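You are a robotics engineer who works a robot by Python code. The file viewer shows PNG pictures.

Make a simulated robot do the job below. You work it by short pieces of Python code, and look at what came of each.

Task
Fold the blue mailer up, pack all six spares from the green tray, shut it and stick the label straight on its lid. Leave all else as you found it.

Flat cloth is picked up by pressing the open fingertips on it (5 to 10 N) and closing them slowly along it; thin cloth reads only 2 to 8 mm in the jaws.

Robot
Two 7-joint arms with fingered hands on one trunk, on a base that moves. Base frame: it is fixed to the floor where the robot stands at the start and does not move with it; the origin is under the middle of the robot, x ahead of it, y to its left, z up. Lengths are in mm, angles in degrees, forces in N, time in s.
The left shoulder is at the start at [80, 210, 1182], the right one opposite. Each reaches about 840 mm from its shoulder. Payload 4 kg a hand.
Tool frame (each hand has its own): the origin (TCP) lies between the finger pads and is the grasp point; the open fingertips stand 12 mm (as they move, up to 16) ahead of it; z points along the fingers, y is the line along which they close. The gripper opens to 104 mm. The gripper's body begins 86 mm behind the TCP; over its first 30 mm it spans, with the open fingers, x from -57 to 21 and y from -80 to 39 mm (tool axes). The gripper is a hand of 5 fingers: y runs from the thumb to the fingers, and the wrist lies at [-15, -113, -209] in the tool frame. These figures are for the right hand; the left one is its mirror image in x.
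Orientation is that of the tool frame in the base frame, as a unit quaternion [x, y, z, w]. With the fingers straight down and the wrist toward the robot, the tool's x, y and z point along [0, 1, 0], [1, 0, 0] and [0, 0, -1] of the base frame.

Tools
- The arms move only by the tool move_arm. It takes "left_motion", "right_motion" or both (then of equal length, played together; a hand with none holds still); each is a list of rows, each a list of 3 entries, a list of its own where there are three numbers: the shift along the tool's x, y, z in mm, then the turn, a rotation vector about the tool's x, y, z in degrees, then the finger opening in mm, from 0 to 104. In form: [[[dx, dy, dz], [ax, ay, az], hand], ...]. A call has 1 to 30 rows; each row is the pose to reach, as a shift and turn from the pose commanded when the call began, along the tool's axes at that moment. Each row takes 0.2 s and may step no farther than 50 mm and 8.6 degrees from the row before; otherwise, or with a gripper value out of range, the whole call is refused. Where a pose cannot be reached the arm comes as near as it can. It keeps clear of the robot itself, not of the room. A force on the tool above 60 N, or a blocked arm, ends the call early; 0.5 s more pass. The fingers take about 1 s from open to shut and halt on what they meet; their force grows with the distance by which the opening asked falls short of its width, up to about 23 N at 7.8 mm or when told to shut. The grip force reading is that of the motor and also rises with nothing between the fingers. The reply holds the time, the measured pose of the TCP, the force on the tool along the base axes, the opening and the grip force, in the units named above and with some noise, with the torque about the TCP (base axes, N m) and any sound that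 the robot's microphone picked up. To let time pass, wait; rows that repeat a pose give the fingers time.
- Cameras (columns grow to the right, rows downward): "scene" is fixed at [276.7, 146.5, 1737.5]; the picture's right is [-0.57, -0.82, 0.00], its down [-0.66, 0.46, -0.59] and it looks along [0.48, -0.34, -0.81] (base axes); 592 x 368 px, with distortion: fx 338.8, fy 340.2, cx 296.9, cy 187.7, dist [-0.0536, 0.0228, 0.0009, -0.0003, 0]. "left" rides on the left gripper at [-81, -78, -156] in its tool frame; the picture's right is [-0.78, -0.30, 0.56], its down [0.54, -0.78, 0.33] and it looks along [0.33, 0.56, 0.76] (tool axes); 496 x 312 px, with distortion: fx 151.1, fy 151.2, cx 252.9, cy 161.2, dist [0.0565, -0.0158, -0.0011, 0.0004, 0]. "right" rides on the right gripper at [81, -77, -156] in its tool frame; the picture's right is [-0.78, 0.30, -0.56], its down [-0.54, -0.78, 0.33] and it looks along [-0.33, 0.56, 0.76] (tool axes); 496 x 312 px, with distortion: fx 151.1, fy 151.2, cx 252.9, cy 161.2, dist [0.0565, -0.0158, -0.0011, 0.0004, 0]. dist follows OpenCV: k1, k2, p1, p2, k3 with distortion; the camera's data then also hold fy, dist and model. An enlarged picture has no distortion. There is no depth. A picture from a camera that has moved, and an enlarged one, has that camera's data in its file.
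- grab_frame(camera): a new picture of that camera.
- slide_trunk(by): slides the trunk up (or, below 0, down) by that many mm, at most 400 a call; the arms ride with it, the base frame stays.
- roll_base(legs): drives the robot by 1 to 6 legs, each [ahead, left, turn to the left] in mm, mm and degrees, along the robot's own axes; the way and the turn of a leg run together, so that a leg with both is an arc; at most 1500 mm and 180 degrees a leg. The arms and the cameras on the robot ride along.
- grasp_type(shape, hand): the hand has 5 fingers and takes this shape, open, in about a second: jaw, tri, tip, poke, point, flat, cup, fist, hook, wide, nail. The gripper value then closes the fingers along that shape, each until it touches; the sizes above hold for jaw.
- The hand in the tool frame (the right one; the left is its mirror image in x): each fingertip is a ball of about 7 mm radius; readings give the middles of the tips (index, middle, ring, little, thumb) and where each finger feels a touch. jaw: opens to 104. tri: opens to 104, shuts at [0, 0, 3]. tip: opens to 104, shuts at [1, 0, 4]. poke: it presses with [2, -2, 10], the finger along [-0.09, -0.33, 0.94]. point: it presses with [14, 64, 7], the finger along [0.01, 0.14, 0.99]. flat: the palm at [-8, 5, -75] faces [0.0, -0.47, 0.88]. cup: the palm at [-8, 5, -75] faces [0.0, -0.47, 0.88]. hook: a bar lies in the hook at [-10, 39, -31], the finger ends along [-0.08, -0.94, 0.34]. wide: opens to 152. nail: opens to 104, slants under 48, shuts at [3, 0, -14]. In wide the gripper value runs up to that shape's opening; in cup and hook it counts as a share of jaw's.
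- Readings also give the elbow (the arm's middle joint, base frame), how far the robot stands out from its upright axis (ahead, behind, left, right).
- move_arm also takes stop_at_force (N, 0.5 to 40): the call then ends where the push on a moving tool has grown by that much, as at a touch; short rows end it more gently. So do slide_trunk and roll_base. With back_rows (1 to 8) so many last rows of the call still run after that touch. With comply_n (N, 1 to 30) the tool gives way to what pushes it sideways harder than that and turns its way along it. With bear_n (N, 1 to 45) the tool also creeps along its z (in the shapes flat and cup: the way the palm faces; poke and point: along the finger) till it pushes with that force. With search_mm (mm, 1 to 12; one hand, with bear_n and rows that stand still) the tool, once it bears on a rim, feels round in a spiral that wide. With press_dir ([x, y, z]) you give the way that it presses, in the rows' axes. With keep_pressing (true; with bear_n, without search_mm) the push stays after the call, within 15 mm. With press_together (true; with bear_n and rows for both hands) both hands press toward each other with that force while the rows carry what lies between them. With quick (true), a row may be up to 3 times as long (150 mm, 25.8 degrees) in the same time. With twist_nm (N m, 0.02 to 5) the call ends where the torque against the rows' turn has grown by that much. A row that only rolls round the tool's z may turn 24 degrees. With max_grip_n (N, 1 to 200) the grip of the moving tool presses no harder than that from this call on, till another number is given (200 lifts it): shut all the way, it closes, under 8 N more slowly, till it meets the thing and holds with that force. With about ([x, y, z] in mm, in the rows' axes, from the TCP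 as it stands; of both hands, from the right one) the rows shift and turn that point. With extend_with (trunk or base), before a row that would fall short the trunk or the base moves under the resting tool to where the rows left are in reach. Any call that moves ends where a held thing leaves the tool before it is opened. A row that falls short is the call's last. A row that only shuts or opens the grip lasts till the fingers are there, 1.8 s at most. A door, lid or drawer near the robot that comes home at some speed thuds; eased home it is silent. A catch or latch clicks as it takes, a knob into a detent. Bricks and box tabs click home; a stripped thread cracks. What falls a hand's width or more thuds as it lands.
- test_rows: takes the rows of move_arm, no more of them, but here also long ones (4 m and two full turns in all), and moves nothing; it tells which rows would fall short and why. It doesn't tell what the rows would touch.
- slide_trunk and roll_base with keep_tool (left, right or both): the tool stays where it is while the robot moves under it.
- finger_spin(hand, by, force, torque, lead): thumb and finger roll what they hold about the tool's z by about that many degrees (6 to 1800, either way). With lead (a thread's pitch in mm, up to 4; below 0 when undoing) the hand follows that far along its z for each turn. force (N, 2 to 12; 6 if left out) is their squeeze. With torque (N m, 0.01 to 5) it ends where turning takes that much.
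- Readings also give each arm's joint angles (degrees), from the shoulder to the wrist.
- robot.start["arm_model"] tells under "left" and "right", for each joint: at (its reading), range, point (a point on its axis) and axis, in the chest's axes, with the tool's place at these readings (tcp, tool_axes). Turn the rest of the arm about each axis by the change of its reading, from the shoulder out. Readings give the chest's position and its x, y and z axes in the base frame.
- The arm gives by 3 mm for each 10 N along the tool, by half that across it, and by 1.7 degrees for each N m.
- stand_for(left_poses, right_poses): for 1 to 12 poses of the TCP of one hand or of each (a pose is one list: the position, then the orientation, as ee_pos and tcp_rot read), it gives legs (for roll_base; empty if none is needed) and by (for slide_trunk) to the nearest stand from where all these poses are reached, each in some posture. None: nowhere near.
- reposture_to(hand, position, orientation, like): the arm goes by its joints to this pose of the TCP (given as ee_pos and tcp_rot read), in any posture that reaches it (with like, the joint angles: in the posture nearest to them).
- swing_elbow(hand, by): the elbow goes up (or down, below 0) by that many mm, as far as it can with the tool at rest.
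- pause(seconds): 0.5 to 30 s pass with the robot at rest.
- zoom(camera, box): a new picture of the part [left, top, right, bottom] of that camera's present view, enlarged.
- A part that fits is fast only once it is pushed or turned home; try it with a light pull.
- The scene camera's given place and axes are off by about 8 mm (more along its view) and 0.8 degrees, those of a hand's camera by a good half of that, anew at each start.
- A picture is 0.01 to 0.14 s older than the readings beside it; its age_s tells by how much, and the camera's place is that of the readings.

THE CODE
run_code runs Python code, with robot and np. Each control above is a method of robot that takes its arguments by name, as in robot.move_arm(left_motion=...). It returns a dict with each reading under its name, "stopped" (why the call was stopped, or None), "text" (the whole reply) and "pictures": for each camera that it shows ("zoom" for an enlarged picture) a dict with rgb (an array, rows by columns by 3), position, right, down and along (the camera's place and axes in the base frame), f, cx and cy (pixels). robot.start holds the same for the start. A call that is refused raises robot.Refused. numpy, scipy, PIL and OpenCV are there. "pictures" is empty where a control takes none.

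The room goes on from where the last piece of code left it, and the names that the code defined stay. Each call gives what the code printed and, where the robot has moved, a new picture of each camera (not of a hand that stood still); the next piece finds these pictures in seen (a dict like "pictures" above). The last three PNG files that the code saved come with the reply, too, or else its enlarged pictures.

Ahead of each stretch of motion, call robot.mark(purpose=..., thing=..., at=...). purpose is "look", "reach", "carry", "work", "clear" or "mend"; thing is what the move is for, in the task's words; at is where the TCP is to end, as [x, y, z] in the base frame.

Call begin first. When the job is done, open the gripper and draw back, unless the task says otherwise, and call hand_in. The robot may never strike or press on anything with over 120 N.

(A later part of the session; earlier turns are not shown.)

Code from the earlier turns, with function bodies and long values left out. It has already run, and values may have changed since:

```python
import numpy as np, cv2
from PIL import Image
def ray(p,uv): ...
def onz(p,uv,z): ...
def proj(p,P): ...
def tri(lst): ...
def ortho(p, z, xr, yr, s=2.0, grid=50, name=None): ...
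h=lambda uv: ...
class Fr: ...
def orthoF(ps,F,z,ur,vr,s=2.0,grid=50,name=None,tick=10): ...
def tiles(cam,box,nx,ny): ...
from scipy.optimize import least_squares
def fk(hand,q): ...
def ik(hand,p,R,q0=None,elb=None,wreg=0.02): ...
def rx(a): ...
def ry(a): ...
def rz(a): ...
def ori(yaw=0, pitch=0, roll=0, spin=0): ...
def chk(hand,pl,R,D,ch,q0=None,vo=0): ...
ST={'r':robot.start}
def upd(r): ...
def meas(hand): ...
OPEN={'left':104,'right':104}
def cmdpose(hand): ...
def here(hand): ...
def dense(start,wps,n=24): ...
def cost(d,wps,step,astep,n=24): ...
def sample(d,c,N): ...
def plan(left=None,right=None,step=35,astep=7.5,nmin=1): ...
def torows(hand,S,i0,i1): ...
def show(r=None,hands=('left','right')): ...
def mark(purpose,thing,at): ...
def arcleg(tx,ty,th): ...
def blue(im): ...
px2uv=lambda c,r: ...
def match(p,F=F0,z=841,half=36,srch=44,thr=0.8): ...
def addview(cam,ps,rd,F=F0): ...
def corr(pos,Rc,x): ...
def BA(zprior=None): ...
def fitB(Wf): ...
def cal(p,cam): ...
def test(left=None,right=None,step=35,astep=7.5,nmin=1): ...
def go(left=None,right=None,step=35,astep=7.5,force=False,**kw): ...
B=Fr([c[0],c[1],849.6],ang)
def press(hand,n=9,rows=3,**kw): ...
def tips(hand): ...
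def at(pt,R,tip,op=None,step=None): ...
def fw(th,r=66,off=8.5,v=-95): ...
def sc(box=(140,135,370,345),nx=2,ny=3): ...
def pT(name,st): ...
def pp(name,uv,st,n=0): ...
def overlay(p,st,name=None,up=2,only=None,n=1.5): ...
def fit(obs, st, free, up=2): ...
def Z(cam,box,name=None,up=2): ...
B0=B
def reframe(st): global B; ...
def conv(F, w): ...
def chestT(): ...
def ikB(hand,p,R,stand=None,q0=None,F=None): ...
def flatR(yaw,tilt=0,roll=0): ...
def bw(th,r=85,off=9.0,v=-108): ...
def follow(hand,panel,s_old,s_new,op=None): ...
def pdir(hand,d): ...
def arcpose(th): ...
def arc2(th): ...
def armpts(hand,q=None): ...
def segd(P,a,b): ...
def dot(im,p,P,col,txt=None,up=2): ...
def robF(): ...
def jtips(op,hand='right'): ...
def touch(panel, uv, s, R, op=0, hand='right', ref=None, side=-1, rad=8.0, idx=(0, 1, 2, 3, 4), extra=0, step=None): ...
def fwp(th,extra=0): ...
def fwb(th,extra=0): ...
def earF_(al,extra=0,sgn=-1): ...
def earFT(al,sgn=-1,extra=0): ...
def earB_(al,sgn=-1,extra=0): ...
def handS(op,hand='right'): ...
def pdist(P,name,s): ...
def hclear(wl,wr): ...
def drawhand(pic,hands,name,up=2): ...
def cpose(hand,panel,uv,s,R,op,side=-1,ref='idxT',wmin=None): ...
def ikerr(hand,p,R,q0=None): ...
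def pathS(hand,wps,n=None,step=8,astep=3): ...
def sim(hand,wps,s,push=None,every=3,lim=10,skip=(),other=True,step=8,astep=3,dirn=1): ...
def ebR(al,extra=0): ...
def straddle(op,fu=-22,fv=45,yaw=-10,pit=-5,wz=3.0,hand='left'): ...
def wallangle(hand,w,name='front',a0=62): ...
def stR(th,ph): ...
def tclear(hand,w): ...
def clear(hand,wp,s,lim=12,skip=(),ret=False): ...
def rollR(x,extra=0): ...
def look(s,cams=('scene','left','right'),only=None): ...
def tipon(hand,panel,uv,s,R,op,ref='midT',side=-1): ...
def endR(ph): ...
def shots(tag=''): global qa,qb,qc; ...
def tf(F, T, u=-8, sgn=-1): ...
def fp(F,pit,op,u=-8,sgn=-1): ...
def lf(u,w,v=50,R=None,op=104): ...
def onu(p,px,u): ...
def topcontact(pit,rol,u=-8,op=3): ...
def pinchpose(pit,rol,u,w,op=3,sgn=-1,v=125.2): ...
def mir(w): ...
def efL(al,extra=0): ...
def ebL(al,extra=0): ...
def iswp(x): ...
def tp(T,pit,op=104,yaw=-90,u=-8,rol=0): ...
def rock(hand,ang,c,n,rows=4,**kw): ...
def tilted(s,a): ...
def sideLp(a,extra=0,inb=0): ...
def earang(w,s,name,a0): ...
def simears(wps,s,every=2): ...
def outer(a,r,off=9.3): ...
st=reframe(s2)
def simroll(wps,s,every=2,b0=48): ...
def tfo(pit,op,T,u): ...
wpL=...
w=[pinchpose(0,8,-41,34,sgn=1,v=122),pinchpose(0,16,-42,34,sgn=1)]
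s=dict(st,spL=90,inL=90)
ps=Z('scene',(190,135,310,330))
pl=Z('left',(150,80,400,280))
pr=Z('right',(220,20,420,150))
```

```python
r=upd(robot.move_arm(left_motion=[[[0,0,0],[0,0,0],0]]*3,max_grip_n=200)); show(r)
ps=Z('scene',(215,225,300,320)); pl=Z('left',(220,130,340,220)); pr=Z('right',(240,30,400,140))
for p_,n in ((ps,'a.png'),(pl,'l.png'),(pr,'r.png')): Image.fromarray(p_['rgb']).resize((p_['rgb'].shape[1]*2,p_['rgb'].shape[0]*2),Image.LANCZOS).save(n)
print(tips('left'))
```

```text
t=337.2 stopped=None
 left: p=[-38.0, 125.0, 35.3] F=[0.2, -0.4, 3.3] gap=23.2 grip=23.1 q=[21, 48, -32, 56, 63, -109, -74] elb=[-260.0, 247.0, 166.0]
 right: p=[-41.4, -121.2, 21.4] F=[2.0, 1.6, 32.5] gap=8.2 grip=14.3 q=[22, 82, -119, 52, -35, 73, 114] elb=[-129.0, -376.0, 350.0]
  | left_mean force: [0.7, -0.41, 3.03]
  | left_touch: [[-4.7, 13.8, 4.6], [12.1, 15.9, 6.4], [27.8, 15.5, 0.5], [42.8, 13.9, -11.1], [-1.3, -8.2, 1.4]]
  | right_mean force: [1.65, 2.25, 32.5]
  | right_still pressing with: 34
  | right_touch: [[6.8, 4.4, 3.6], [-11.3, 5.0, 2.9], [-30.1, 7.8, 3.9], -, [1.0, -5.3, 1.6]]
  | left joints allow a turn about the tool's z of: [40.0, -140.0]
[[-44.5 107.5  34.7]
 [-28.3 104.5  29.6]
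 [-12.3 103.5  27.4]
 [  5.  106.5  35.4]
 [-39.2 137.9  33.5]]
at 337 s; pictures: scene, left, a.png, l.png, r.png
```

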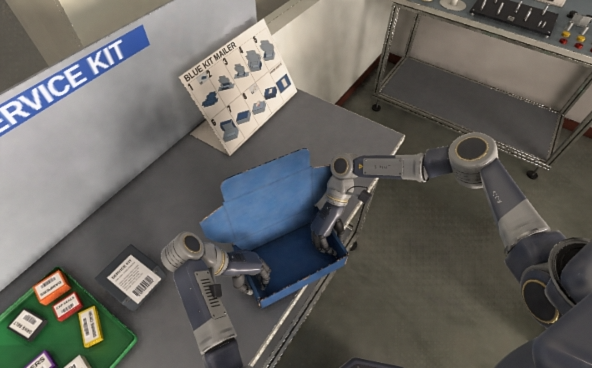

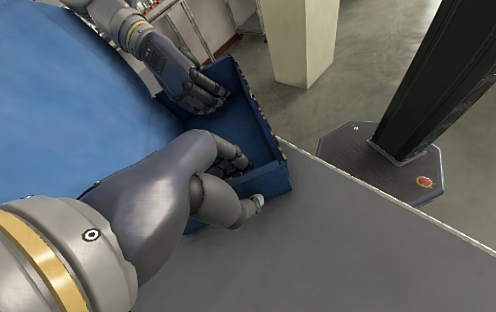

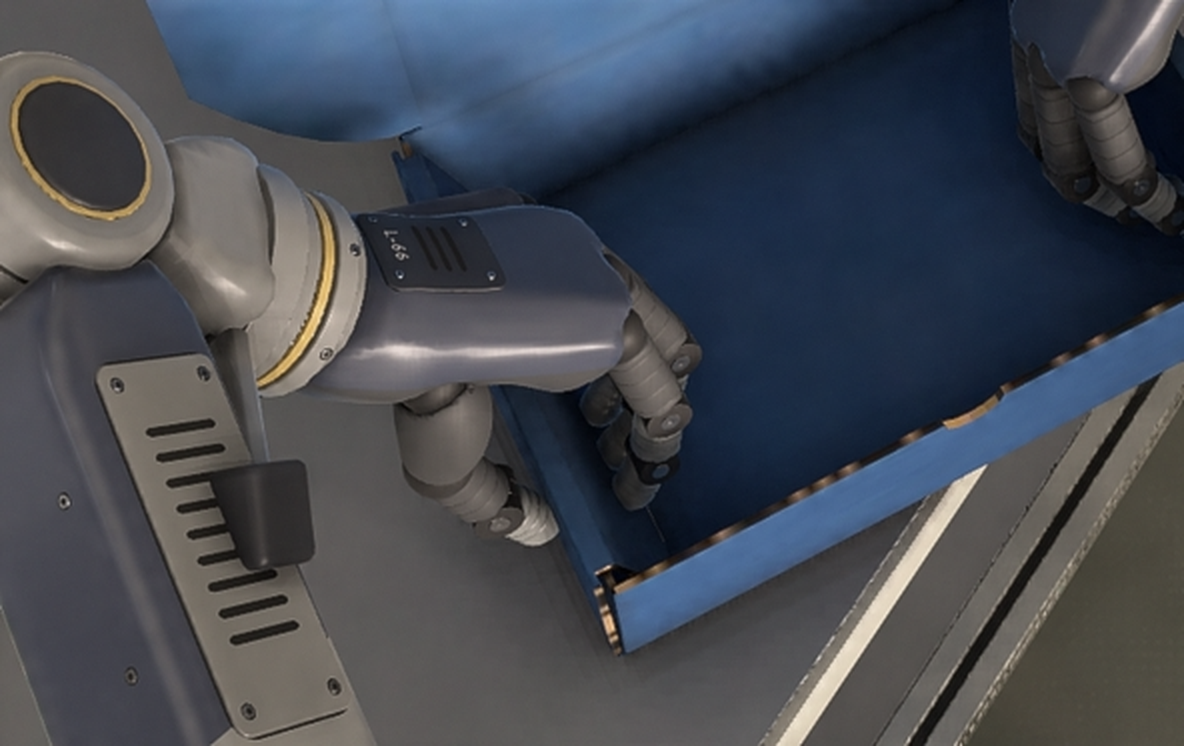

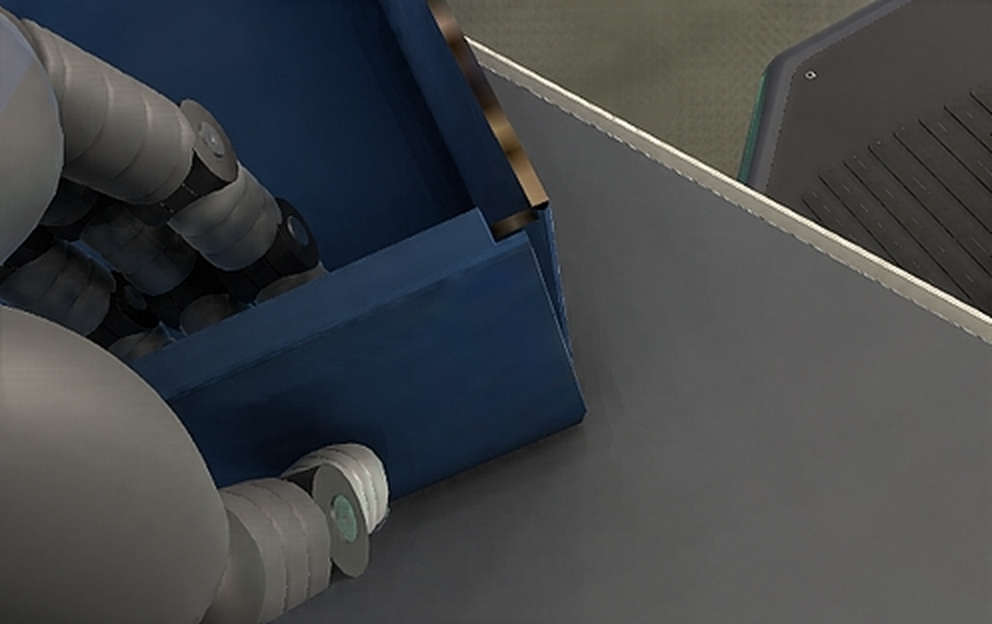

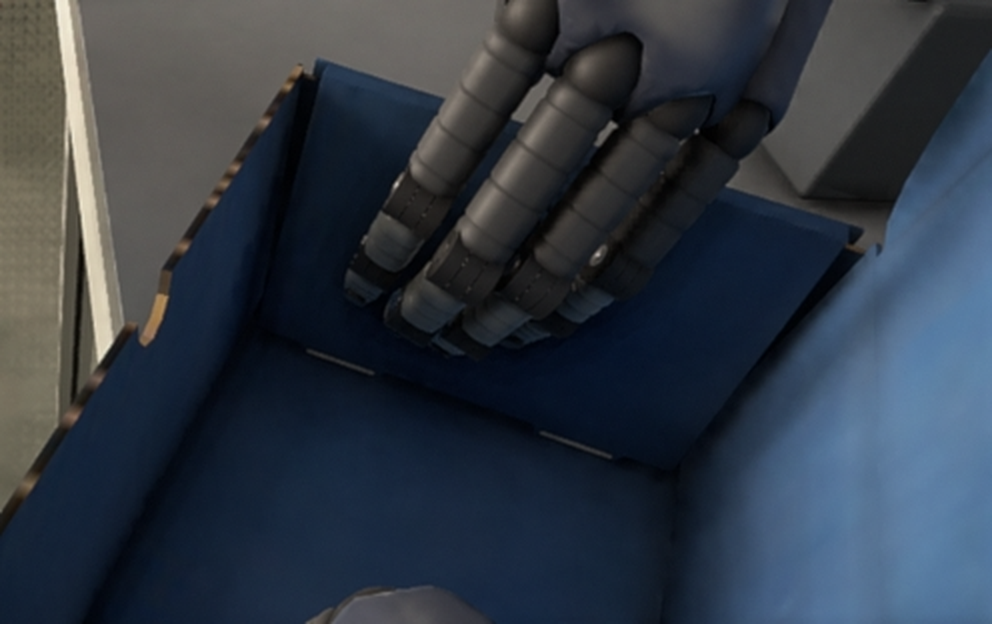

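```python
def fitn(obs,st,free,up=2,pc=True):
    cams=list({id(o[0]):o[0] for o in obs}.values()); ids=[id(c) for c in cams]
    def res(x):
        s=dict(st); s.update(zip(free,x)); o=[]; off=x[len(free):].reshape(-1,3)
        for p,px,k,uv,n in obs:
            d=ray(p,(np.array(px)+0.5)/up-0.5)[0]; o.append(np.cross(B.w(pp(k,uv,s,n))-p['position']-off[ids.index(id(p))],d))
        return np.concatenate(o+[off.ravel()*0.15])
    r=least_squares(res,[st.get(k,0) for k in free]+[0]*3*len(cams),loss='soft_l1'); o=dict(st); o.update(zip(free,r.x.round(1).tolist()))
    print({k:o[k] for k in free},'off',r.x[len(free):].reshape(-1,3).round(1).tolist(),'res',np.linalg.norm(res(r.x)[:3*len(obs)].reshape(-1,3),axis=1).round(1)); return o
obs=[(pl,(479,208),'spL',(-79,209.5),-1.5),(pl,(495,243),'spL',(-79,203.5),-1.5),(pl,(528,232),'sideL',(-82.7,203.5),0),(pl,(586,416),'sideL',(-82.7,128.5),-1.5),(pl,(549,204),'front',(-156.4,125),-1.5),
(ps,(612,567),'spL',(-79,209.5),-1.5),(ps,(597,572),'spL',(-79,203.5),-1.5),(ps,(596,590),'sideL',(-82.7,203.5),-1.5),(ps,(618,655),'sideL',(-82.7,128.5),-1.5),(ps,(616,594),'front',(-156.4,125),-1.5),(ps,(668,555),'inL',(-76,282.7),-1.5),(ps,(657,532),'inL',(-56,285.5),-1.5),(ps,(402,138),'back',(156.4,125),0),(ps,(1003,388),'front',(-156.4,-10),0),(ps,(944,420),'front',(-156.4,10),0),
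(pr,(307,350),'inL',(-56,285.5),-1.5),(pr,(374,373),'inL',(-30,285.5),-1.5),(pr,(541,432),'inL',(30,285.5),-1.5),(pr,(612,456),'inL',(56,285.5),-1.5),(pr,(258,320),'inL',(-76,282.7),-1.5),(pr,(675,468),'inL',(76,282.7),-1.5),(pr,(325,68),'inL',(-79,209.5),-1.5),(pr,(847,243),'inL',(79,209.5),-1.5),(pr,(301,67),'front',(-156.4,125),0),(pr,(876,252),'back',(156.4,125),0),(pr,(166,272),'front',(-156.4,10),0),(pr,(131,327),'front',(-156.4,-10),0)]
s3=fitn(obs,dict(st,spL=65,inL=105),['front','back','sideL','spL','inL'])
print(pp('inL',(0,285.5),s3),pp('inL',(0,209.5),s3))
overlay(ps,s3,'a.png');overlay(pl,s3,'l.png');_=overlay(pr,s3,'r.png')
```

```text
{'front': 85.4, 'back': 84.9, 'sideL': 89.4, 'spL': 77.5, 'inL': 86.2} off [[1.0, -1.2, 4.2], [-0.1, -1.0, 4.6], [0.3, -1.8, 1.3]] res [ 0.1  0.4  1.   0.2  1.3  1.6  0.8  1.1  1.1  1.8 13.2  3.5  1.3  1.1
  1.4  0.3  0.8  0.7  0.7  1.7  0.5  1.8  1.9  1.7  1.3  1.5  1.1]
[  0.         101.34816129   5.13796316] [  0.         123.44152801  77.85579555]
at 337 s; pictures: a.png, l.png, r.png
```

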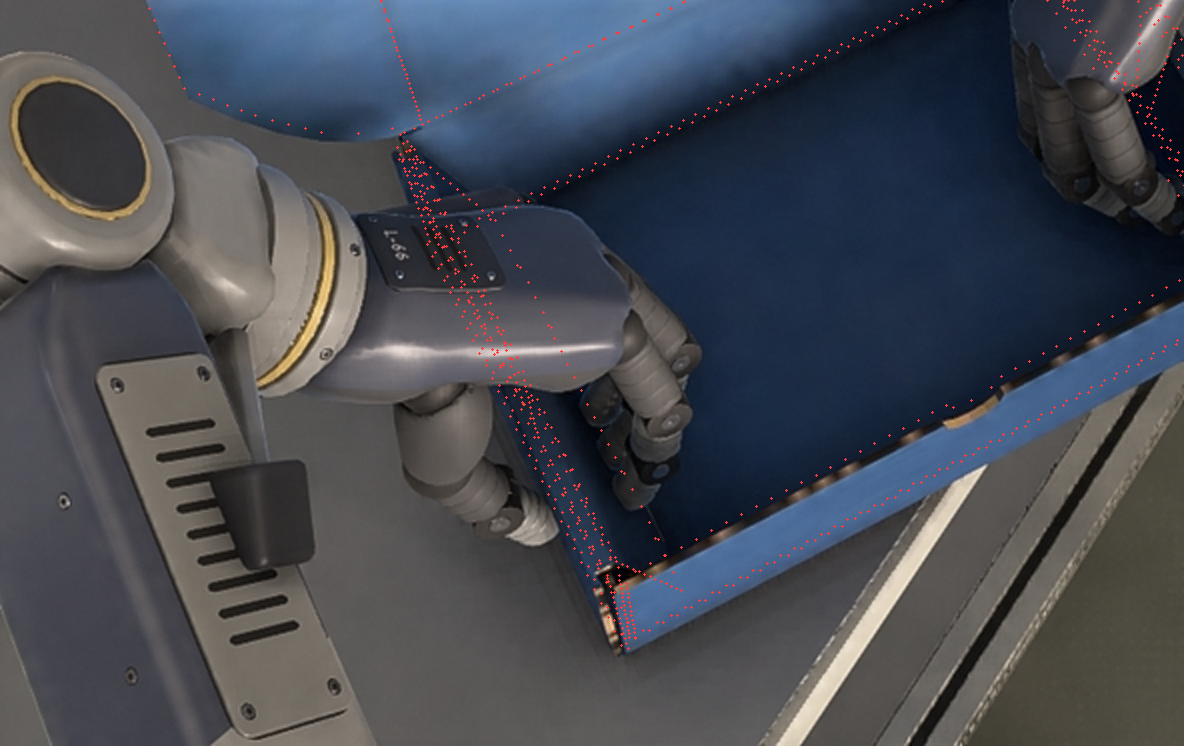

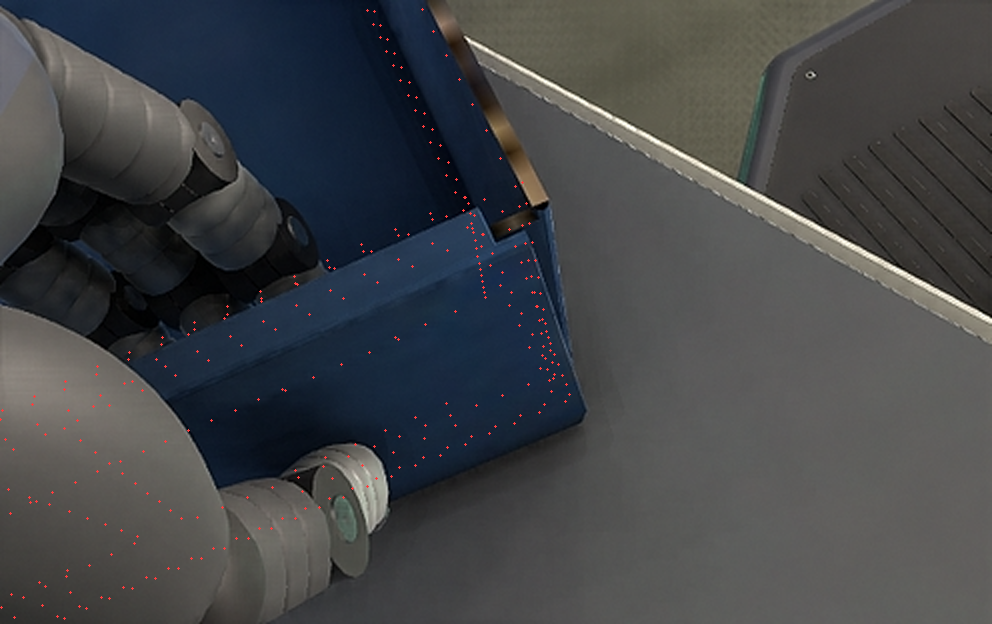

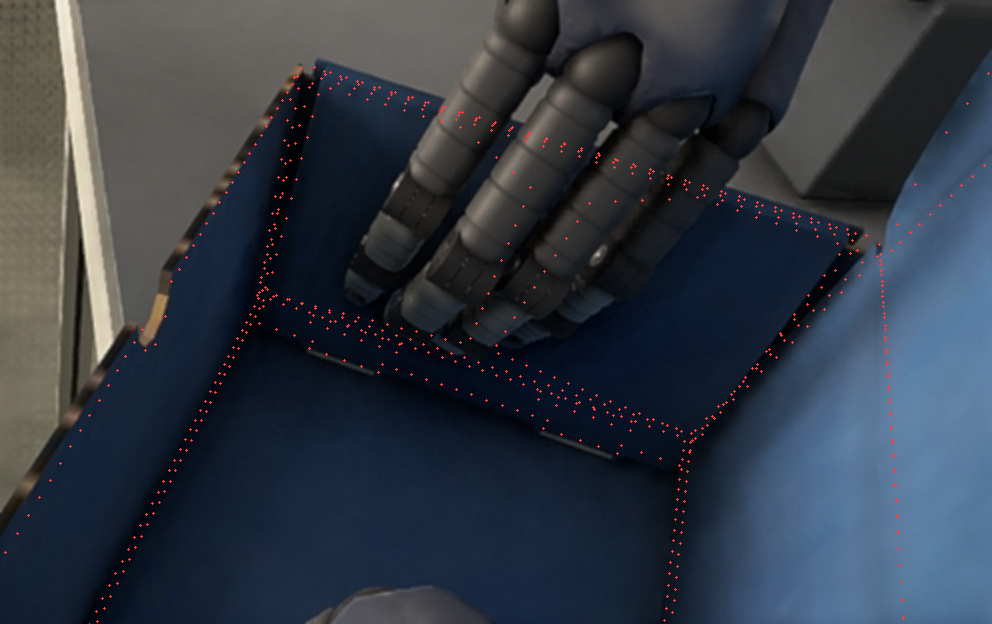

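```python
p0,R_,_=here('left'); T=tips('left')[4]
M=rx(-12); w=(T+M@(p0-T)+[0,1.5,2],M@R_,0)
print(np.round(w[0],1),(jtips(20,'left')@w[1].T+w[0]).round(0))
mark('work','blue mailer left inner wall',w[0]); r=go(left=[w],step=5,astep=3,hold=2)
pr=Z('right',(240,30,400,140),'r.png'); print(tips('left'))
```

```text
[-38.2 127.   39. ] [[-45. 110.  41.]
 [-29. 109.  36.]
 [-12. 108.  35.]
 [  6. 109.  44.]
 [-39. 144.  33.]]
t=339.1 stopped=None
 left: p=[-39.3, 130.5, 38.9] F=[-0.6, 6.9, -0.3] gap=13.8 grip=22.9 q=[23, 48, -27, 50, 70, -111, -81] elb=[-265.0, 253.0, 168.0]
 right: p=[-41.5, -121.5, 21.4] F=[1.2, -1.9, 33.4] gap=8.2 grip=13.8 q=[22, 82, -118, 52, -35, 73, 114] elb=[-135.0, -378.0, 349.0]
  | left_mean force: [-0.21, 6.41, -0.17]
  | left_touch: [[-6.2, 8.4, 2.1], [10.4, 6.3, 1.8], [26.3, 7.2, -2.2], [49.0, 18.2, -56.4], [-0.2, -2.1, 1.5]]
  | right_mean force: [1.0, -1.49, 33.18]
  | right_still pressing with: 34
  | right_touch: [[6.3, 4.0, 4.0], [-12.0, 3.1, 3.4], [-29.3, 7.0, 2.8], [-46.5, 16.9, -6.6], [0.8, -5.8, 2.4]]
  | left joints allow a turn about the tool's z of: [30.0, -140.0]
[[-45.1 117.9  39.4]
 [-29.  117.5  35.7]
 [-13.1 116.5  35.3]
 [  4.  116.   42.1]
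 [-40.7 137.7  37. ]]
at 339 s; pictures: scene, left, r.png
```

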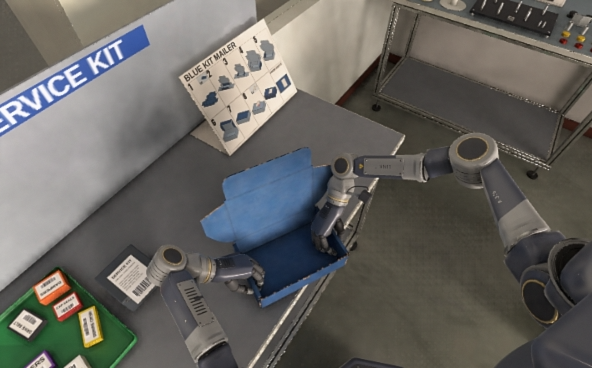

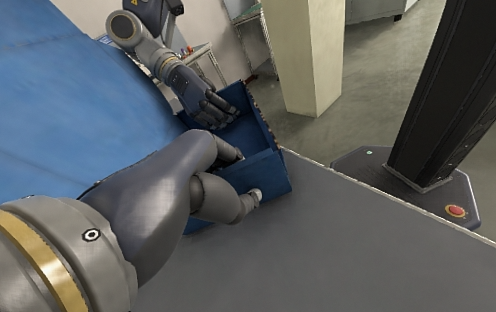

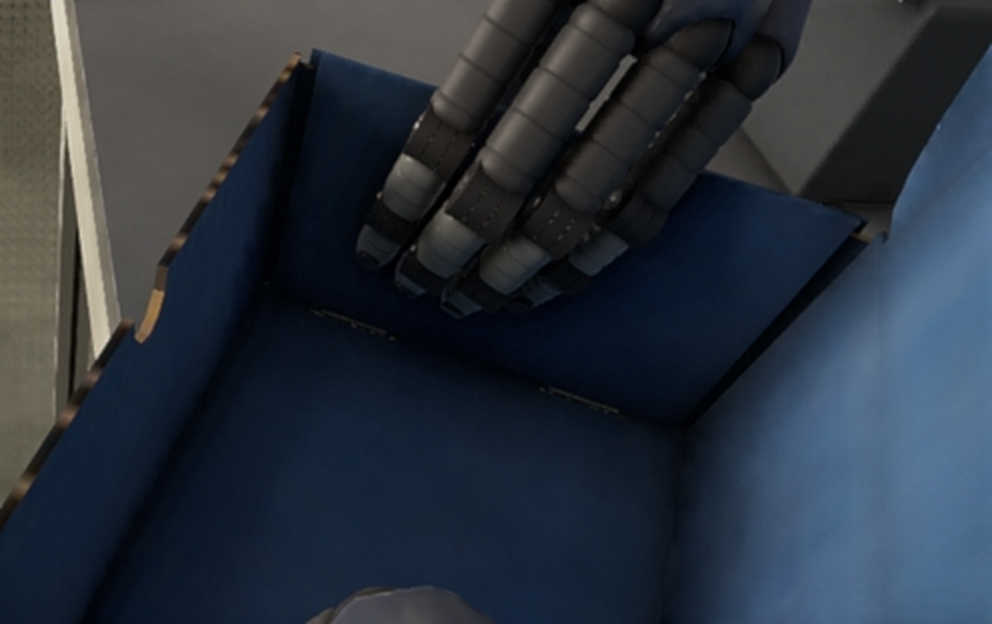

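```python
w=[pinchpose(5,23,-42,35,sgn=1,v=126),pinchpose(0,29.5,-42,33,sgn=1,v=126)]
mark('work','blue mailer left wall tabs',w[-1][0]); r=go(left=w,step=5,astep=4,max_grip_n=11)
if not r['stopped']:
    r=upd(robot.move_arm(left_motion=[[[0,0,0],[0,0,0],0]]*5,bear_n=34,keep_pressing=True,press_dir=pdir('left',[0,0,-1]))); show(r)
pr=Z('right',(240,30,400,140),'r.png'); ps=Z('scene',(190,170,310,340),'a.png'); print(tips('left'))
```

```text
t=340.5 stopped=None
 left: p=[-38.2, 128.2, 35.8] F=[-0.3, 7.7, 2.0] gap=13.8 grip=10.7 q=[15, 57, -31, 35, 66, -113, -74] elb=[-223.0, 241.0, 205.0]
 right: p=[-41.4, -121.3, 21.3] F=[2.2, 0.1, 31.8] gap=8.2 grip=14.0 q=[22, 82, -119, 52, -35, 73, 114] elb=[-129.0, -378.0, 351.0]
  | left_touch: [[-6.0, 5.4, 1.9], -, -, -, [0.8, -5.1, 1.8]]
  | right_still pressing with: 34
  | right_touch: [[6.5, 3.4, 3.9], [-10.8, 4.0, 3.2], [-31.2, 7.9, 4.4], [-45.8, 16.1, -4.6], [0.5, -6.0, 2.4]]
  | left joints allow a turn about the tool's z of: [20.0, -200.0]
  | heard: click, click
t=341.9 stopped=None
 left: p=[-34.1, 127.0, 26.3] F=[-4.1, 8.0, 25.3] gap=15.8 grip=11.3 q=[15, 56, -32, 36, 65, -110, -77] elb=[-228.0, 235.0, 200.0]
 right: p=[-41.6, -121.3, 21.3] F=[4.6, 1.4, 32.7] gap=8.2 grip=13.3 q=[22, 82, -119, 51, -35, 73, 114] elb=[-130.0, -374.0, 350.0]
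  | left_mean force: [-1.22, 8.16, 18.57]
  | left_still pressing with: 34
  | left_touch: [[-5.7, 4.6, 1.5], -, -, -, [-2.9, -6.3, 2.8]]
  | right_mean force: [3.33, 0.01, 32.53]
  | right_still pressing with: 34
  | right_touch: [[6.1, 5.1, 3.5], [-10.3, 4.4, 3.6], [-30.3, 7.3, 4.1], [-45.6, 16.6, -6.4], [1.6, -6.4, 1.9]]
  | left joints allow a turn about the tool's z of: [10.0, -130.0]
[[-40.8 117.5  27.6]
 [-25.1 114.8  19.6]
 [-10.1 114.8  15.3]
 [ 10.5 113.3  17.8]
 [-37.7 138.3  26.4]]
at 342 s; pictures: scene, left, r.png, a.png
```

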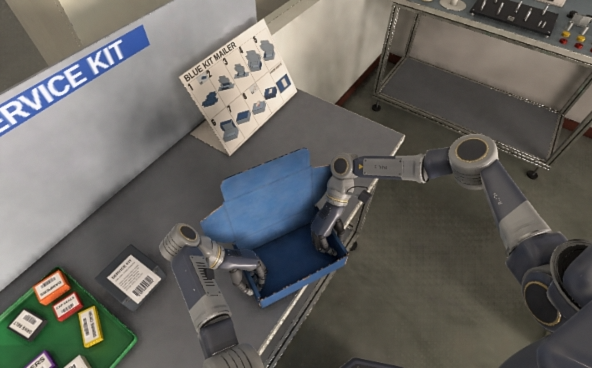

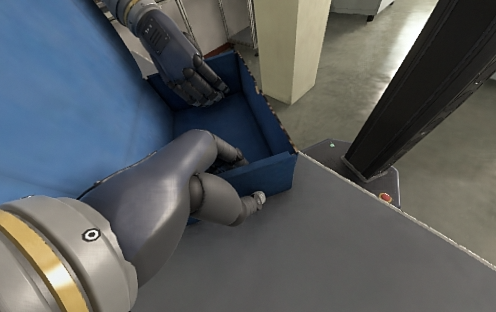

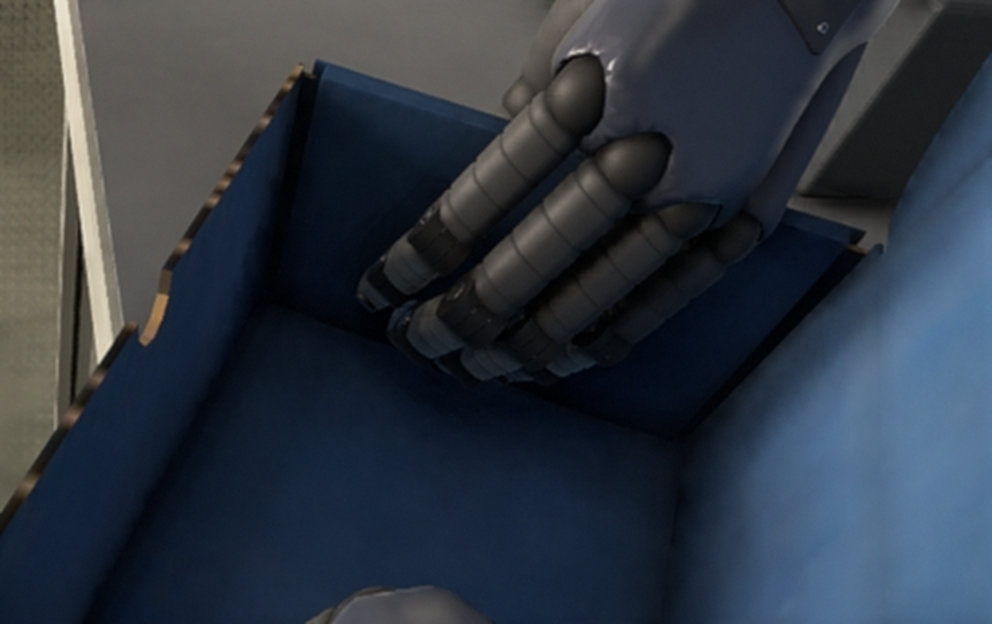

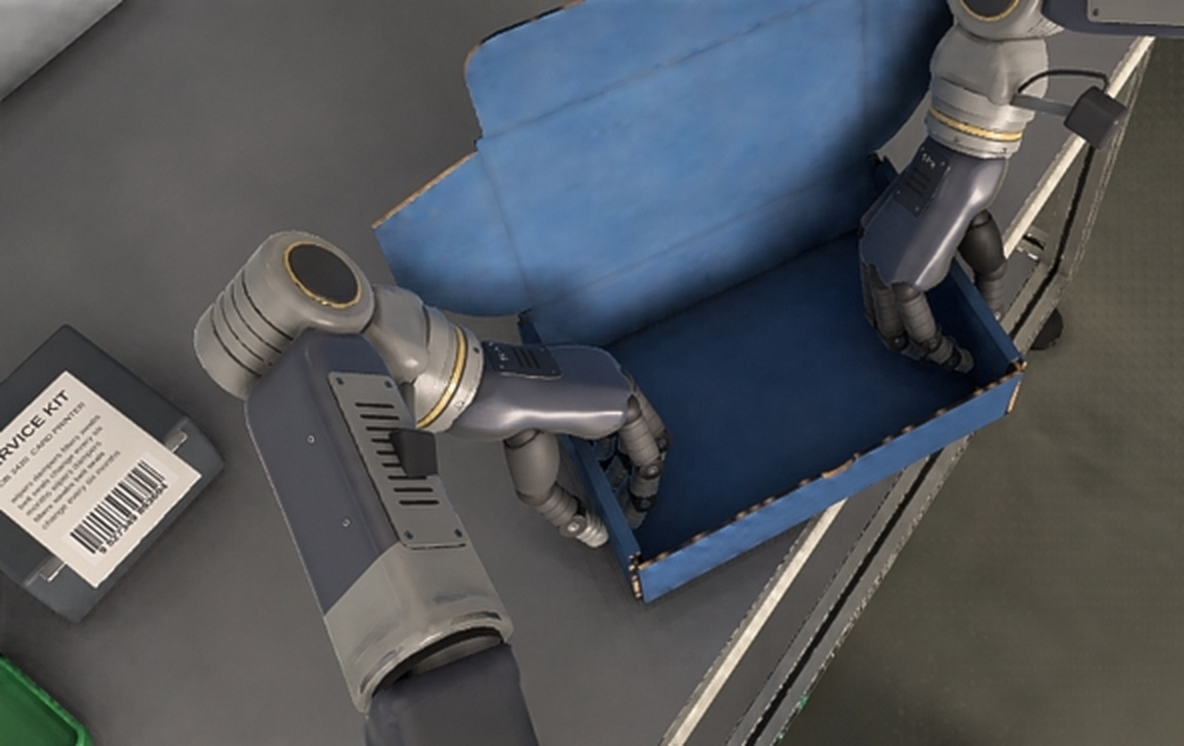

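```python
st.update(sideL=90,spL=90,inL=90,front=86,back=86)
pt=Z('scene',(0,255,150,368),'a.png')
pc=Z('scene',(175,10,305,160),'b.png')
pq=Z('scene',(85,235,175,320),'c.png')
```

```text
at 342 s; pictures: a.png, b.png, c.png
```

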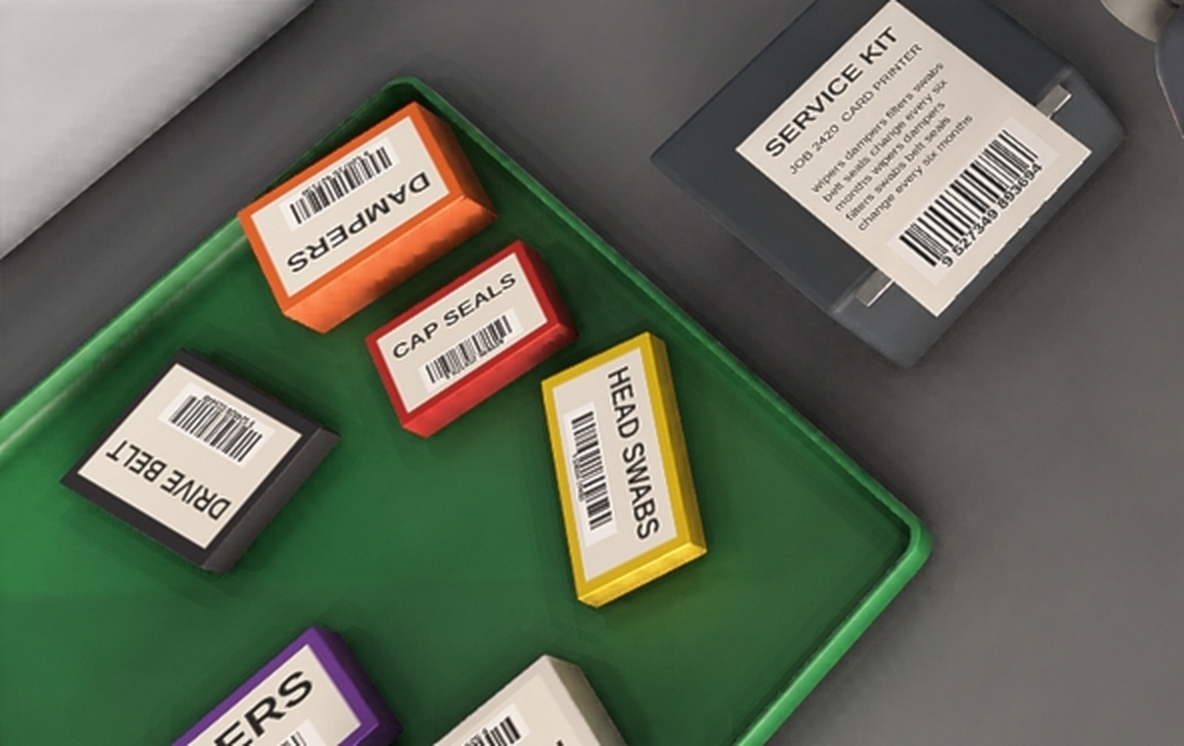

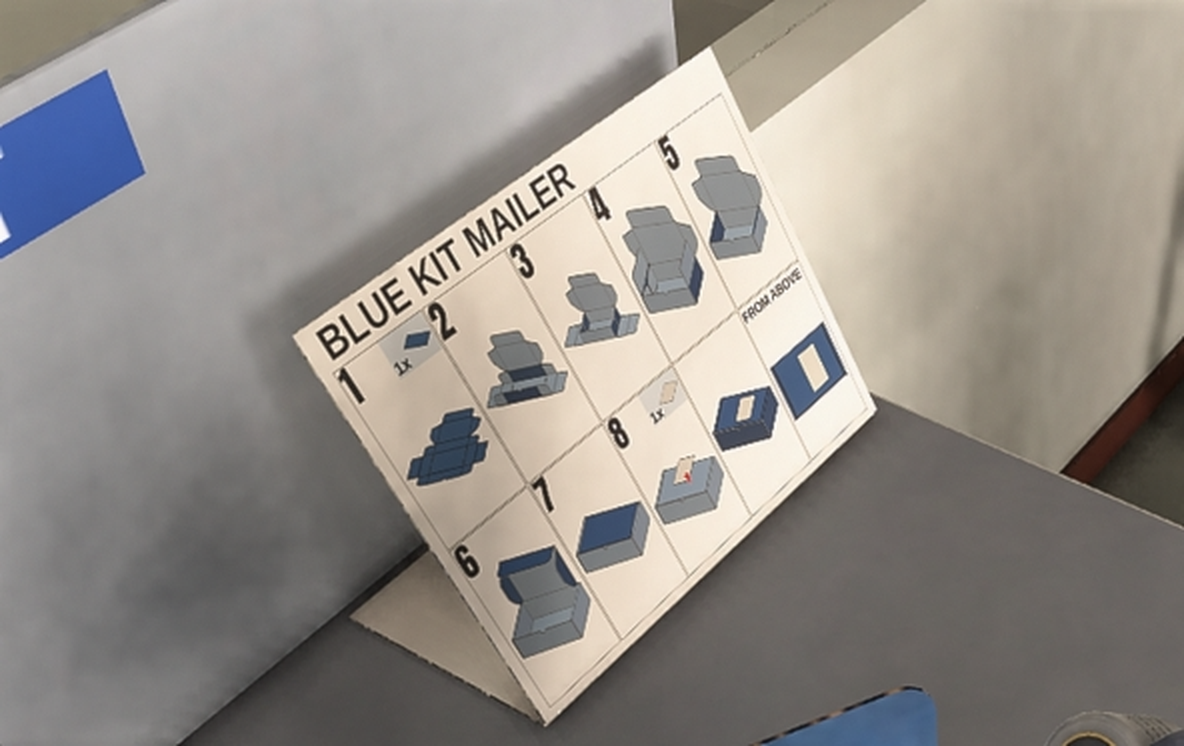

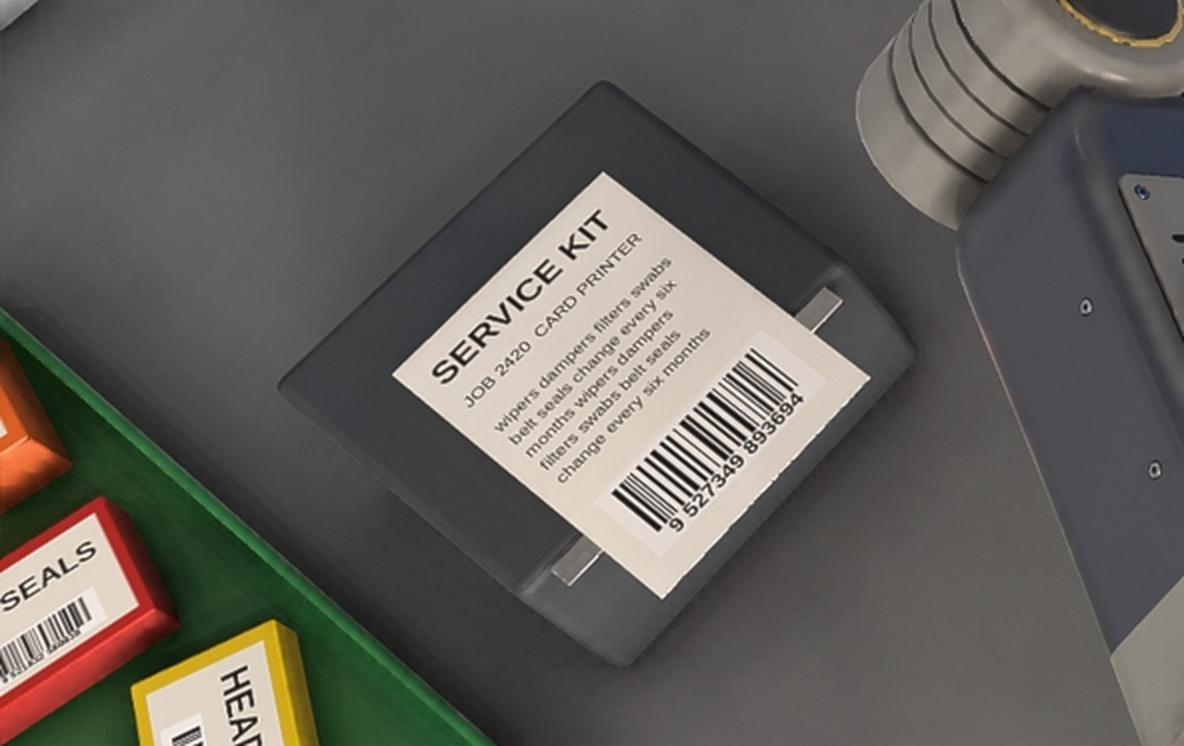

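```python
def px(p,uv): return (np.array(uv,float)+0.5)/2-0.5
def corner(x,i,top,w0=2.5):
    sg=[(1,1),(-1,1),(-1,-1),(1,-1)][i]
    return np.r_[x[:2],0]+rz(x[2])@np.array([sg[0]*x[3]/2,sg[1]*x[4]/2,w0+(x[5] if top else 0)])
def fitbox(obs,x0,F=None,w0=2.5):
    F=F or B0
    def res(x): return np.concatenate([np.cross(F.w(corner(x,i,t,w0))-p['position'],ray(p,px(p,uv))[0]) for p,uv,i,t in obs])
    r=least_squares(res,x0); print(r.x.round(1),'res',np.abs(r.fun).max().round(1)); return r.x
def guess(p,pts,h=25):
    Q=np.array([B0.l(onz(p,px(p,u),849.6+h)) for u in pts]); e=Q[0]-Q[1]
    return [*Q.mean(0)[:2],np.degrees(np.arctan2(e[1],e[0])),np.linalg.norm(e),np.linalg.norm(Q[1]-Q[2]),h]
SP={};SOBS={}
for n,top,bot in [('orange',[(414,101),(237,214),(287,307),(466,195)],{3:(497,216),2:(321,333)}),('red',[(521,240),(365,339),(407,424),(565,322)],{3:(579,334),2:(423,438)}),
   ('yellow',[(648,331),(541,381),(579,599),(693,541)],{3:(707,552),2:(594,608)}),('black',[(181,347),(61,481),(207,567),(325,428)],{3:(342,437),2:(223,576)})]:
    ob=[(pt,u,i,1) for i,u in enumerate(top)]+[(pt,u,i,0) for i,u in bot.items()]; SOBS[n]=ob
    print(n,end=' '); SP[n]=fitbox(ob,guess(pt,top))
for n,u,hh in [('purple c',(314,626),35),('purple',(174,744),35),('purple',(385,715),35),('white c',(547,655),35),('white',(432,744),35),('white',(600,744),35),('tray far R',(400,76),20),('tray near R',(934,540),20),('tray near',(760,746),20),('tray far',(0,415),20)]:
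    print(n,B0.l(onz(pt,px(pt,u),849.6+hh)).round(0))
for hh in (50,55,60):
    print('label',hh,[B0.l(onz(pq,px(pq,u),849.6+hh)).round(1)[:2].tolist() for u in [(603,171),(392,374),(663,599),(871,378)]])
print('stand top',[B0.l(onz(pq,px(pq,u),849.6+55)).round(1)[:2].tolist() for u in [(603,78),(275,385),(515,595),(848,262)]],'bottom',[B0.l(onz(pq,px(pq,u),849.6)).round(1)[:2].tolist() for u in [(625,670),(918,355)]])
print('box',B0.l(B.w([0,0,0])).round(1),B.ang-B0.ang,'robot',B0.l(robF().w([0,0,0])).round(0),robF().ang-B0.ang)
ps0=cal(robot.grab_frame(camera='scene')['pictures']['scene'],'scene')
print('wall',[B0.l(onz(ps0,u,849.6)).round(0)[:2].tolist() for u in [(5,287),(100,208),(188,136)]])
print(ST['r']['text'])
```

```text
orange [ 402.4  497.5 -101.2   69.1   53.5   24.7] res 1.1
red [ 327.7  501.4 -102.8   60.2   44.3   13.2] res 0.7
yellow [ 237.5  495.9 -114.7   40.    89.6   12.6] res 0.5
black [370.2 589.  -77.8  54.3  76.1  10.9] res 0.5
purple c [262. 589.  35.]
purple [266. 638.  35.]
purple [215. 590.  35.]
white c [187. 546.  35.]
white [194. 586.  35.]
white [147. 552.  35.]
tray far R [443. 456.  20.]
tray near R [114. 443.  20.]
tray near [108. 522.  20.]
tray far [439. 623.  20.]
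label 50 [[284.5, 314.2], [281.3, 392.4], [162.9, 388.0], [165.8, 310.0]]
label 55 [[281.0, 314.5], [277.8, 392.3], [160.1, 387.9], [163.0, 310.3]]
label 60 [[277.5, 314.8], [274.4, 392.2], [157.4, 387.8], [160.2, 310.7]]
stand top [[307.0, 294.3], [302.7, 414.5], [194.7, 411.6], [196.9, 290.1]] bottom [[182.7, 409.1], [187.5, 292.7]]
box [-56.2  54.6   0. ] -25.099999999999994 robot [-541.  208.    0.] -20.26388491667523
wall [[519.0, 577.0], [526.0, 268.0], [532.0, -113.0]]
time_s: 341.9
left_ee_pos: [583.8, 61.7, 875.9]
left_tcp_rot: [0.972, -0.054, -0.229, -0.011]
left_force: [-3.3, 8.4, 25.3]
left_mean force: [-1.22, 8.16, 18.57]
left_still pressing with: 34
left_moment: [-0.07, -1.58, -0.21]
left_finger_gap: 15.8
left_grip_force: 11.3
left_shape: jaw
left_fingertips: [[-6.5, 9.6, 1.8], [11.2, 12.1, 2.0], [26.5, 12.0, -0.9], [43.9, 13.3, -12.3], [-3.4, -11.3, 1.5]]
left_touch: [[-5.7, 4.6, 1.5], -, -, -, [-2.9, -6.3, 2.8]]
left_joint angles: [14.8, 55.9, -31.5, 35.6, 64.6, -110.5, -76.9]
left_elbow: [401.7, 188.6, 1049.7]
right_ee_pos: [551.1, -184.5, 870.9]
right_tcp_rot: [0.028, 0.968, -0.039, -0.245]
right_force: [4.7, 0.9, 32.7]
right_mean force: [3.33, 0.01, 32.53]
right_still pressing with: 34
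right_moment: [-0.3, -1.73, 0.37]
right_finger_gap: 8.2
right_grip_force: 13.3
right_shape: jaw
right_fingertips: [[6.0, 9.3, 3.5], [-11.0, 8.5, 1.7], [-26.9, 10.6, -3.1], [-42.8, 17.2, -13.6], [0.8, -11.3, 2.8]]
right_touch: [[6.1, 5.1, 3.5], [-10.3, 4.4, 3.6], [-30.3, 7.3, 4.1], [-45.6, 16.6, -6.4], [1.6, -6.4, 1.9]]
right_joint angles: [21.8, 81.7, -118.6, 51.3, -34.9, 73.1, 113.5]
right_elbow: [437.6, -427.0, 1199.7]
left joints allow a turn about the tool's z of: [10.0, -130.0]
trunk travel left (down, up): [-607.0, 233.0]
robot x, y, heading: [96.5, -83.5, -1.0]
stands out: [653.0, 270.0, 347.0, 409.0]
chest position: [89.6, -81.2, 1232.4]
chest axes: [[0.9998, -0.0182, 0.0026], [0.0182, 0.9998, -0.0012], [-0.0026, 0.0013, 1.0]]
at 342 s; pictures: none, as the robot has not moved
```

```python
Bcur=B; Bnew=Fr(B0.w([30,80,0]),B0.ang-27)
def hsk(h,tilt=0,sgn=1):
    # handshake pose: fingers point along heading h (box frame), dipped by tilt; thumb side toward the box middle
    z=np.array([np.cos(np.radians(h))*np.cos(np.radians(tilt)),np.sin(np.radians(h))*np.cos(np.radians(tilt)),-np.sin(np.radians(tilt))])
    y=np.array([-np.sin(np.radians(h)),np.cos(np.radians(h)),0]); R=np.c_[np.cross(y,z),y,z]
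    return R
def twist(panel,uvT,s,R,hand='left',pre=0):
    # thumb tip on the lid's inner face; opening such that the fingers just touch the flap
    for op in np.arange(104,-1,-1.):
        p,_,_=tipon(hand,'lid',uvT,s,R,op,ref='thbT',side=1); S,r,N=handS(op,hand); m=np.array([not n.startswith('thb') for n in N])
        d,cp,sg=pdist((S@R.T+p)[m],panel,s); d=d-r[m]
        if d.min()<-pre: break
    return (p,R,float(op)),str(N[m][d.argmin()])
B=Bnew
try:
    for tilt in (0,20,35):
        print('tilt',tilt)
        for ph,h in [(0,-58),(25,-40),(50,-25)]:
            s=dict(st,flL=ph); w,n=twist('flL',(262,106),s,hsk(h,tilt)); e=ikerr('left',w[0],w[1]); print(' ',ph,w[0].round(0),w[2],n,np.round(e[:3],0),e[3].round(0).astype(int).tolist(),{k:v[:2] for k,v in clear('left',w,s,8).items()})
        for ph,h in [(75,-15),(100,-18),(125,-24),(148,-30)]:
            s=dict(st,flL=ph); w=cpose('left','flL',(245,166),s,hsk(h,tilt),80,ref='midT'); e=ikerr('left',w[0],w[1]); print(' ',ph,w[0].round(0),np.round(e[:3],0),e[3].round(0).astype(int).tolist(),{k:v[:3] for k,v in clear('left',w,s,8).items()})
    for ph,pit in [(0,32),(25,52),(50,68)]:
        s=dict(st,tuck=ph,flL=82); w,n=twist('tuck',(305,0),s,ori(0,pit)); e=ikerr('left',w[0],w[1]); print('tuck',ph,w[0].round(0),w[2],n,np.round(e[:3],0),e[3].round(0).astype(int).tolist(),{k:v[:2] for k,v in clear('left',w,s,8).items()})
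    for ph,pit in [(75,70),(95,62),(115,55)]:
        s=dict(st,tuck=ph,flL=82); w=cpose('left','tuck',(366,10),s,ori(0,pit),80,ref='midT'); e=ikerr('left',w[0],w[1]); print('tuck',ph,w[0].round(0),np.round(e[:3],0),e[3].round(0).astype(int).tolist(),{k:v[:3] for k,v in clear('left',w,s,8).items()})
finally: B=Bcur
print(B.l(Bnew.w([0,0,0])),Bnew.ang-B.ang)
print('corners',[B0.l(Bnew.w([a,b,0])).round(0)[:2].tolist() for a in (-84,84) for b in (-130,130)])
```

```text
tilt 0
  0 [119. 127. 182.] 57.0 idx0 [ 0.  0. 53.] [12, 38, 5, 55, 84, -44, 4] {'lid': (0.0, 'thbT'), 'flL': (-0.4, 'idx0')}
  25 [107. 131. 182.] 45.0 idx0 [ 0.  0. 70.] [-2, 27, 15, 72, 65, -24, 20] {'lid': (0.0, 'thbT'), 'flL': (-0.3, 'idx0')}
  50 [ 96. 126. 182.] 26.0 idx0 [ 0.  0. 33.] [25, 24, -37, 79, 131, 19, -27] {'lid': (0.0, 'thbT'), 'flL': (-0.1, 'idx0')}
  75 [ 37.  95. 181.] [ 0.  0. 51.] [-56, 16, 53, 91, 108, 20, -33] {'flL': (0.2, 'idx2', [261.0, 182.0])}
  100 [ 29.  74. 181.] [ 0.  0. 51.] [-1, 10, -16, 92, 113, 31, -24] {'flL': (0.0, 'midT', [245.0, 166.0])}
  125 [ 29.  55. 181.] [ 0.  0. 44.] [4, 9, -20, 93, 120, 25, -29] {'flL': (0.1, 'midT', [245.0, 166.0])}
  148 [ 37.  41. 179.] [ 0.  0. 35.] [19, 11, -35, 92, 129, 21, -34] {'flL': (0.1, 'midT', [245.0, 166.0])}
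tilt 20
  0 [120. 127. 183.] 57.0 idx0 [ 0.  0. 62.] [11, 41, 6, 64, 51, -52, 22] {'lid': (0.0, 'thbT'), 'flL': (-0.4, 'idx0')}
  25 [109. 132. 183.] 49.0 idx0 [ 0.  0. 68.] [2, 32, 8, 79, 23, -40, 51] {'lid': (0.0, 'thbT'), 'flL': (-0.2, 'idx0')}
  50 [ 97. 128. 183.] 30.0 idx0 [ 0.  0. 62.] [-25, 31, 34, 85, -11, -37, 71] {'lid': (0.0, 'thbT'), 'flL': (-0.1, 'idx0')}
  75 [ 41.  95. 181.] [ 0.  0. 23.] [-17, 19, 5, 97, 141, 50, -68] {'flL': (0.2, 'idx1', [268.0, 183.0])}
  100 [ 33.  75. 182.] [ 0.  0. 21.] [-14, 17, 0, 99, 143, 50, -68] {'flL': (0.1, 'idxT', [262.0, 163.0])}
  125 [ 31.  56. 182.] [ 0.  0. 47.] [-10, 16, -5, 100, -29, -48, 106] {'flL': (0.1, 'idxT', [262.0, 165.0])}
  148 [ 37.  41. 180.] [ 0.  0. 48.] [-13, 16, 1, 99, -20, -44, 96] {'flL': (0.1, 'idxT', [262.0, 167.0])}
tilt 35
  0 [115. 124. 184.] 47.0 mid0 [ 0.  0. 55.] [10, 45, 3, 68, 33, -60, 30] {'lid': (0.0, 'thbT'), 'flL': (-0.3, 'mid0')}
  25 [106. 128. 184.] 39.0 mid0 [ 0.  0. 59.] [-3, 38, 11, 80, 7, -56, 53] {'lid': (0.0, 'thbT'), 'flL': (-0.2, 'mid0')}
  50 [ 95. 123. 184.] 20.0 mid0 [ 0.  0. 57.] [-7, 35, 4, 85, -16, -58, 80] {'lid': (0.0, 'thbT'), 'flL': (-0.4, 'mid0')}
  75 [ 44.  96. 181.] [ 0.  0. 45.] [-7, 28, -9, 95, -31, -70, 100] {'flL': (0.1, 'idx1', [278.0, 183.0])}
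  100 [ 35.  76. 182.] [ 0.  0. 45.] [-8, 27, -9, 97, -29, -70, 99] {'flL': (0.1, 'idxT', [260.0, 160.0])}
  125 [ 32.  58. 182.] [ 0.  0. 47.] [-8, 25, -9, 99, -24, -68, 94] {'flL': (0.1, 'idxT', [260.0, 163.0])}
  148 [ 36.  42. 180.] [ 0.  0. 48.] [-9, 25, -6, 99, -18, -65, 87] {'flL': (0.1, 'idxT', [260.0, 167.0])}
tuck 0 [128.   0. 249.] 66.0 idx0 [ 0.  0. 57.] [-5, 50, -15, 76, -4, -58, 16] {'lid': (0.0, 'thbT'), 'tuck': (-0.1, 'idx0')}
tuck 25 [115.   0. 255.] 57.0 idx0 [ 0.  0. 62.] [-14, 35, -1, 85, -16, -32, 14] {'lid': (0.0, 'thbT'), 'tuck': (-0.2, 'idx0')}
tuck 50 [103.   0. 252.] 41.0 idx0 [ 0.  0. 52.] [3, 28, -26, 83, 112, 17, -105] {'lid': (0.0, 'thbT'), 'tuck': (-0.2, 'idx0')}
tuck 75 [ 43.  -1. 220.] [ 0.  0. 55.] [-4, 14, -16, 92, 84, 13, -84] {'tuck': (0.0, 'idx1', [385.0, -8.0])}
tuck 95 [ 30.  -1. 206.] [ 0.  0. 39.] [-68, 21, 63, 97, 19, -10, -37] {'tuck': (0.1, 'midT', [366.0, 10.0])}
tuck 115 [ 25.  -1. 192.] [ 0.  0. 47.] [-15, 12, -3, 100, -30, -23, 28] {'tuck': (0.1, 'midT', [366.0, 10.0])}
[67.25491892 59.56387258  0.        ] -1.900000000000004
corners [[-104.0, 2.0], [14.0, 234.0], [46.0, -74.0], [164.0, 158.0]]
at 342 s; pictures: none, as the robot has not moved
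```

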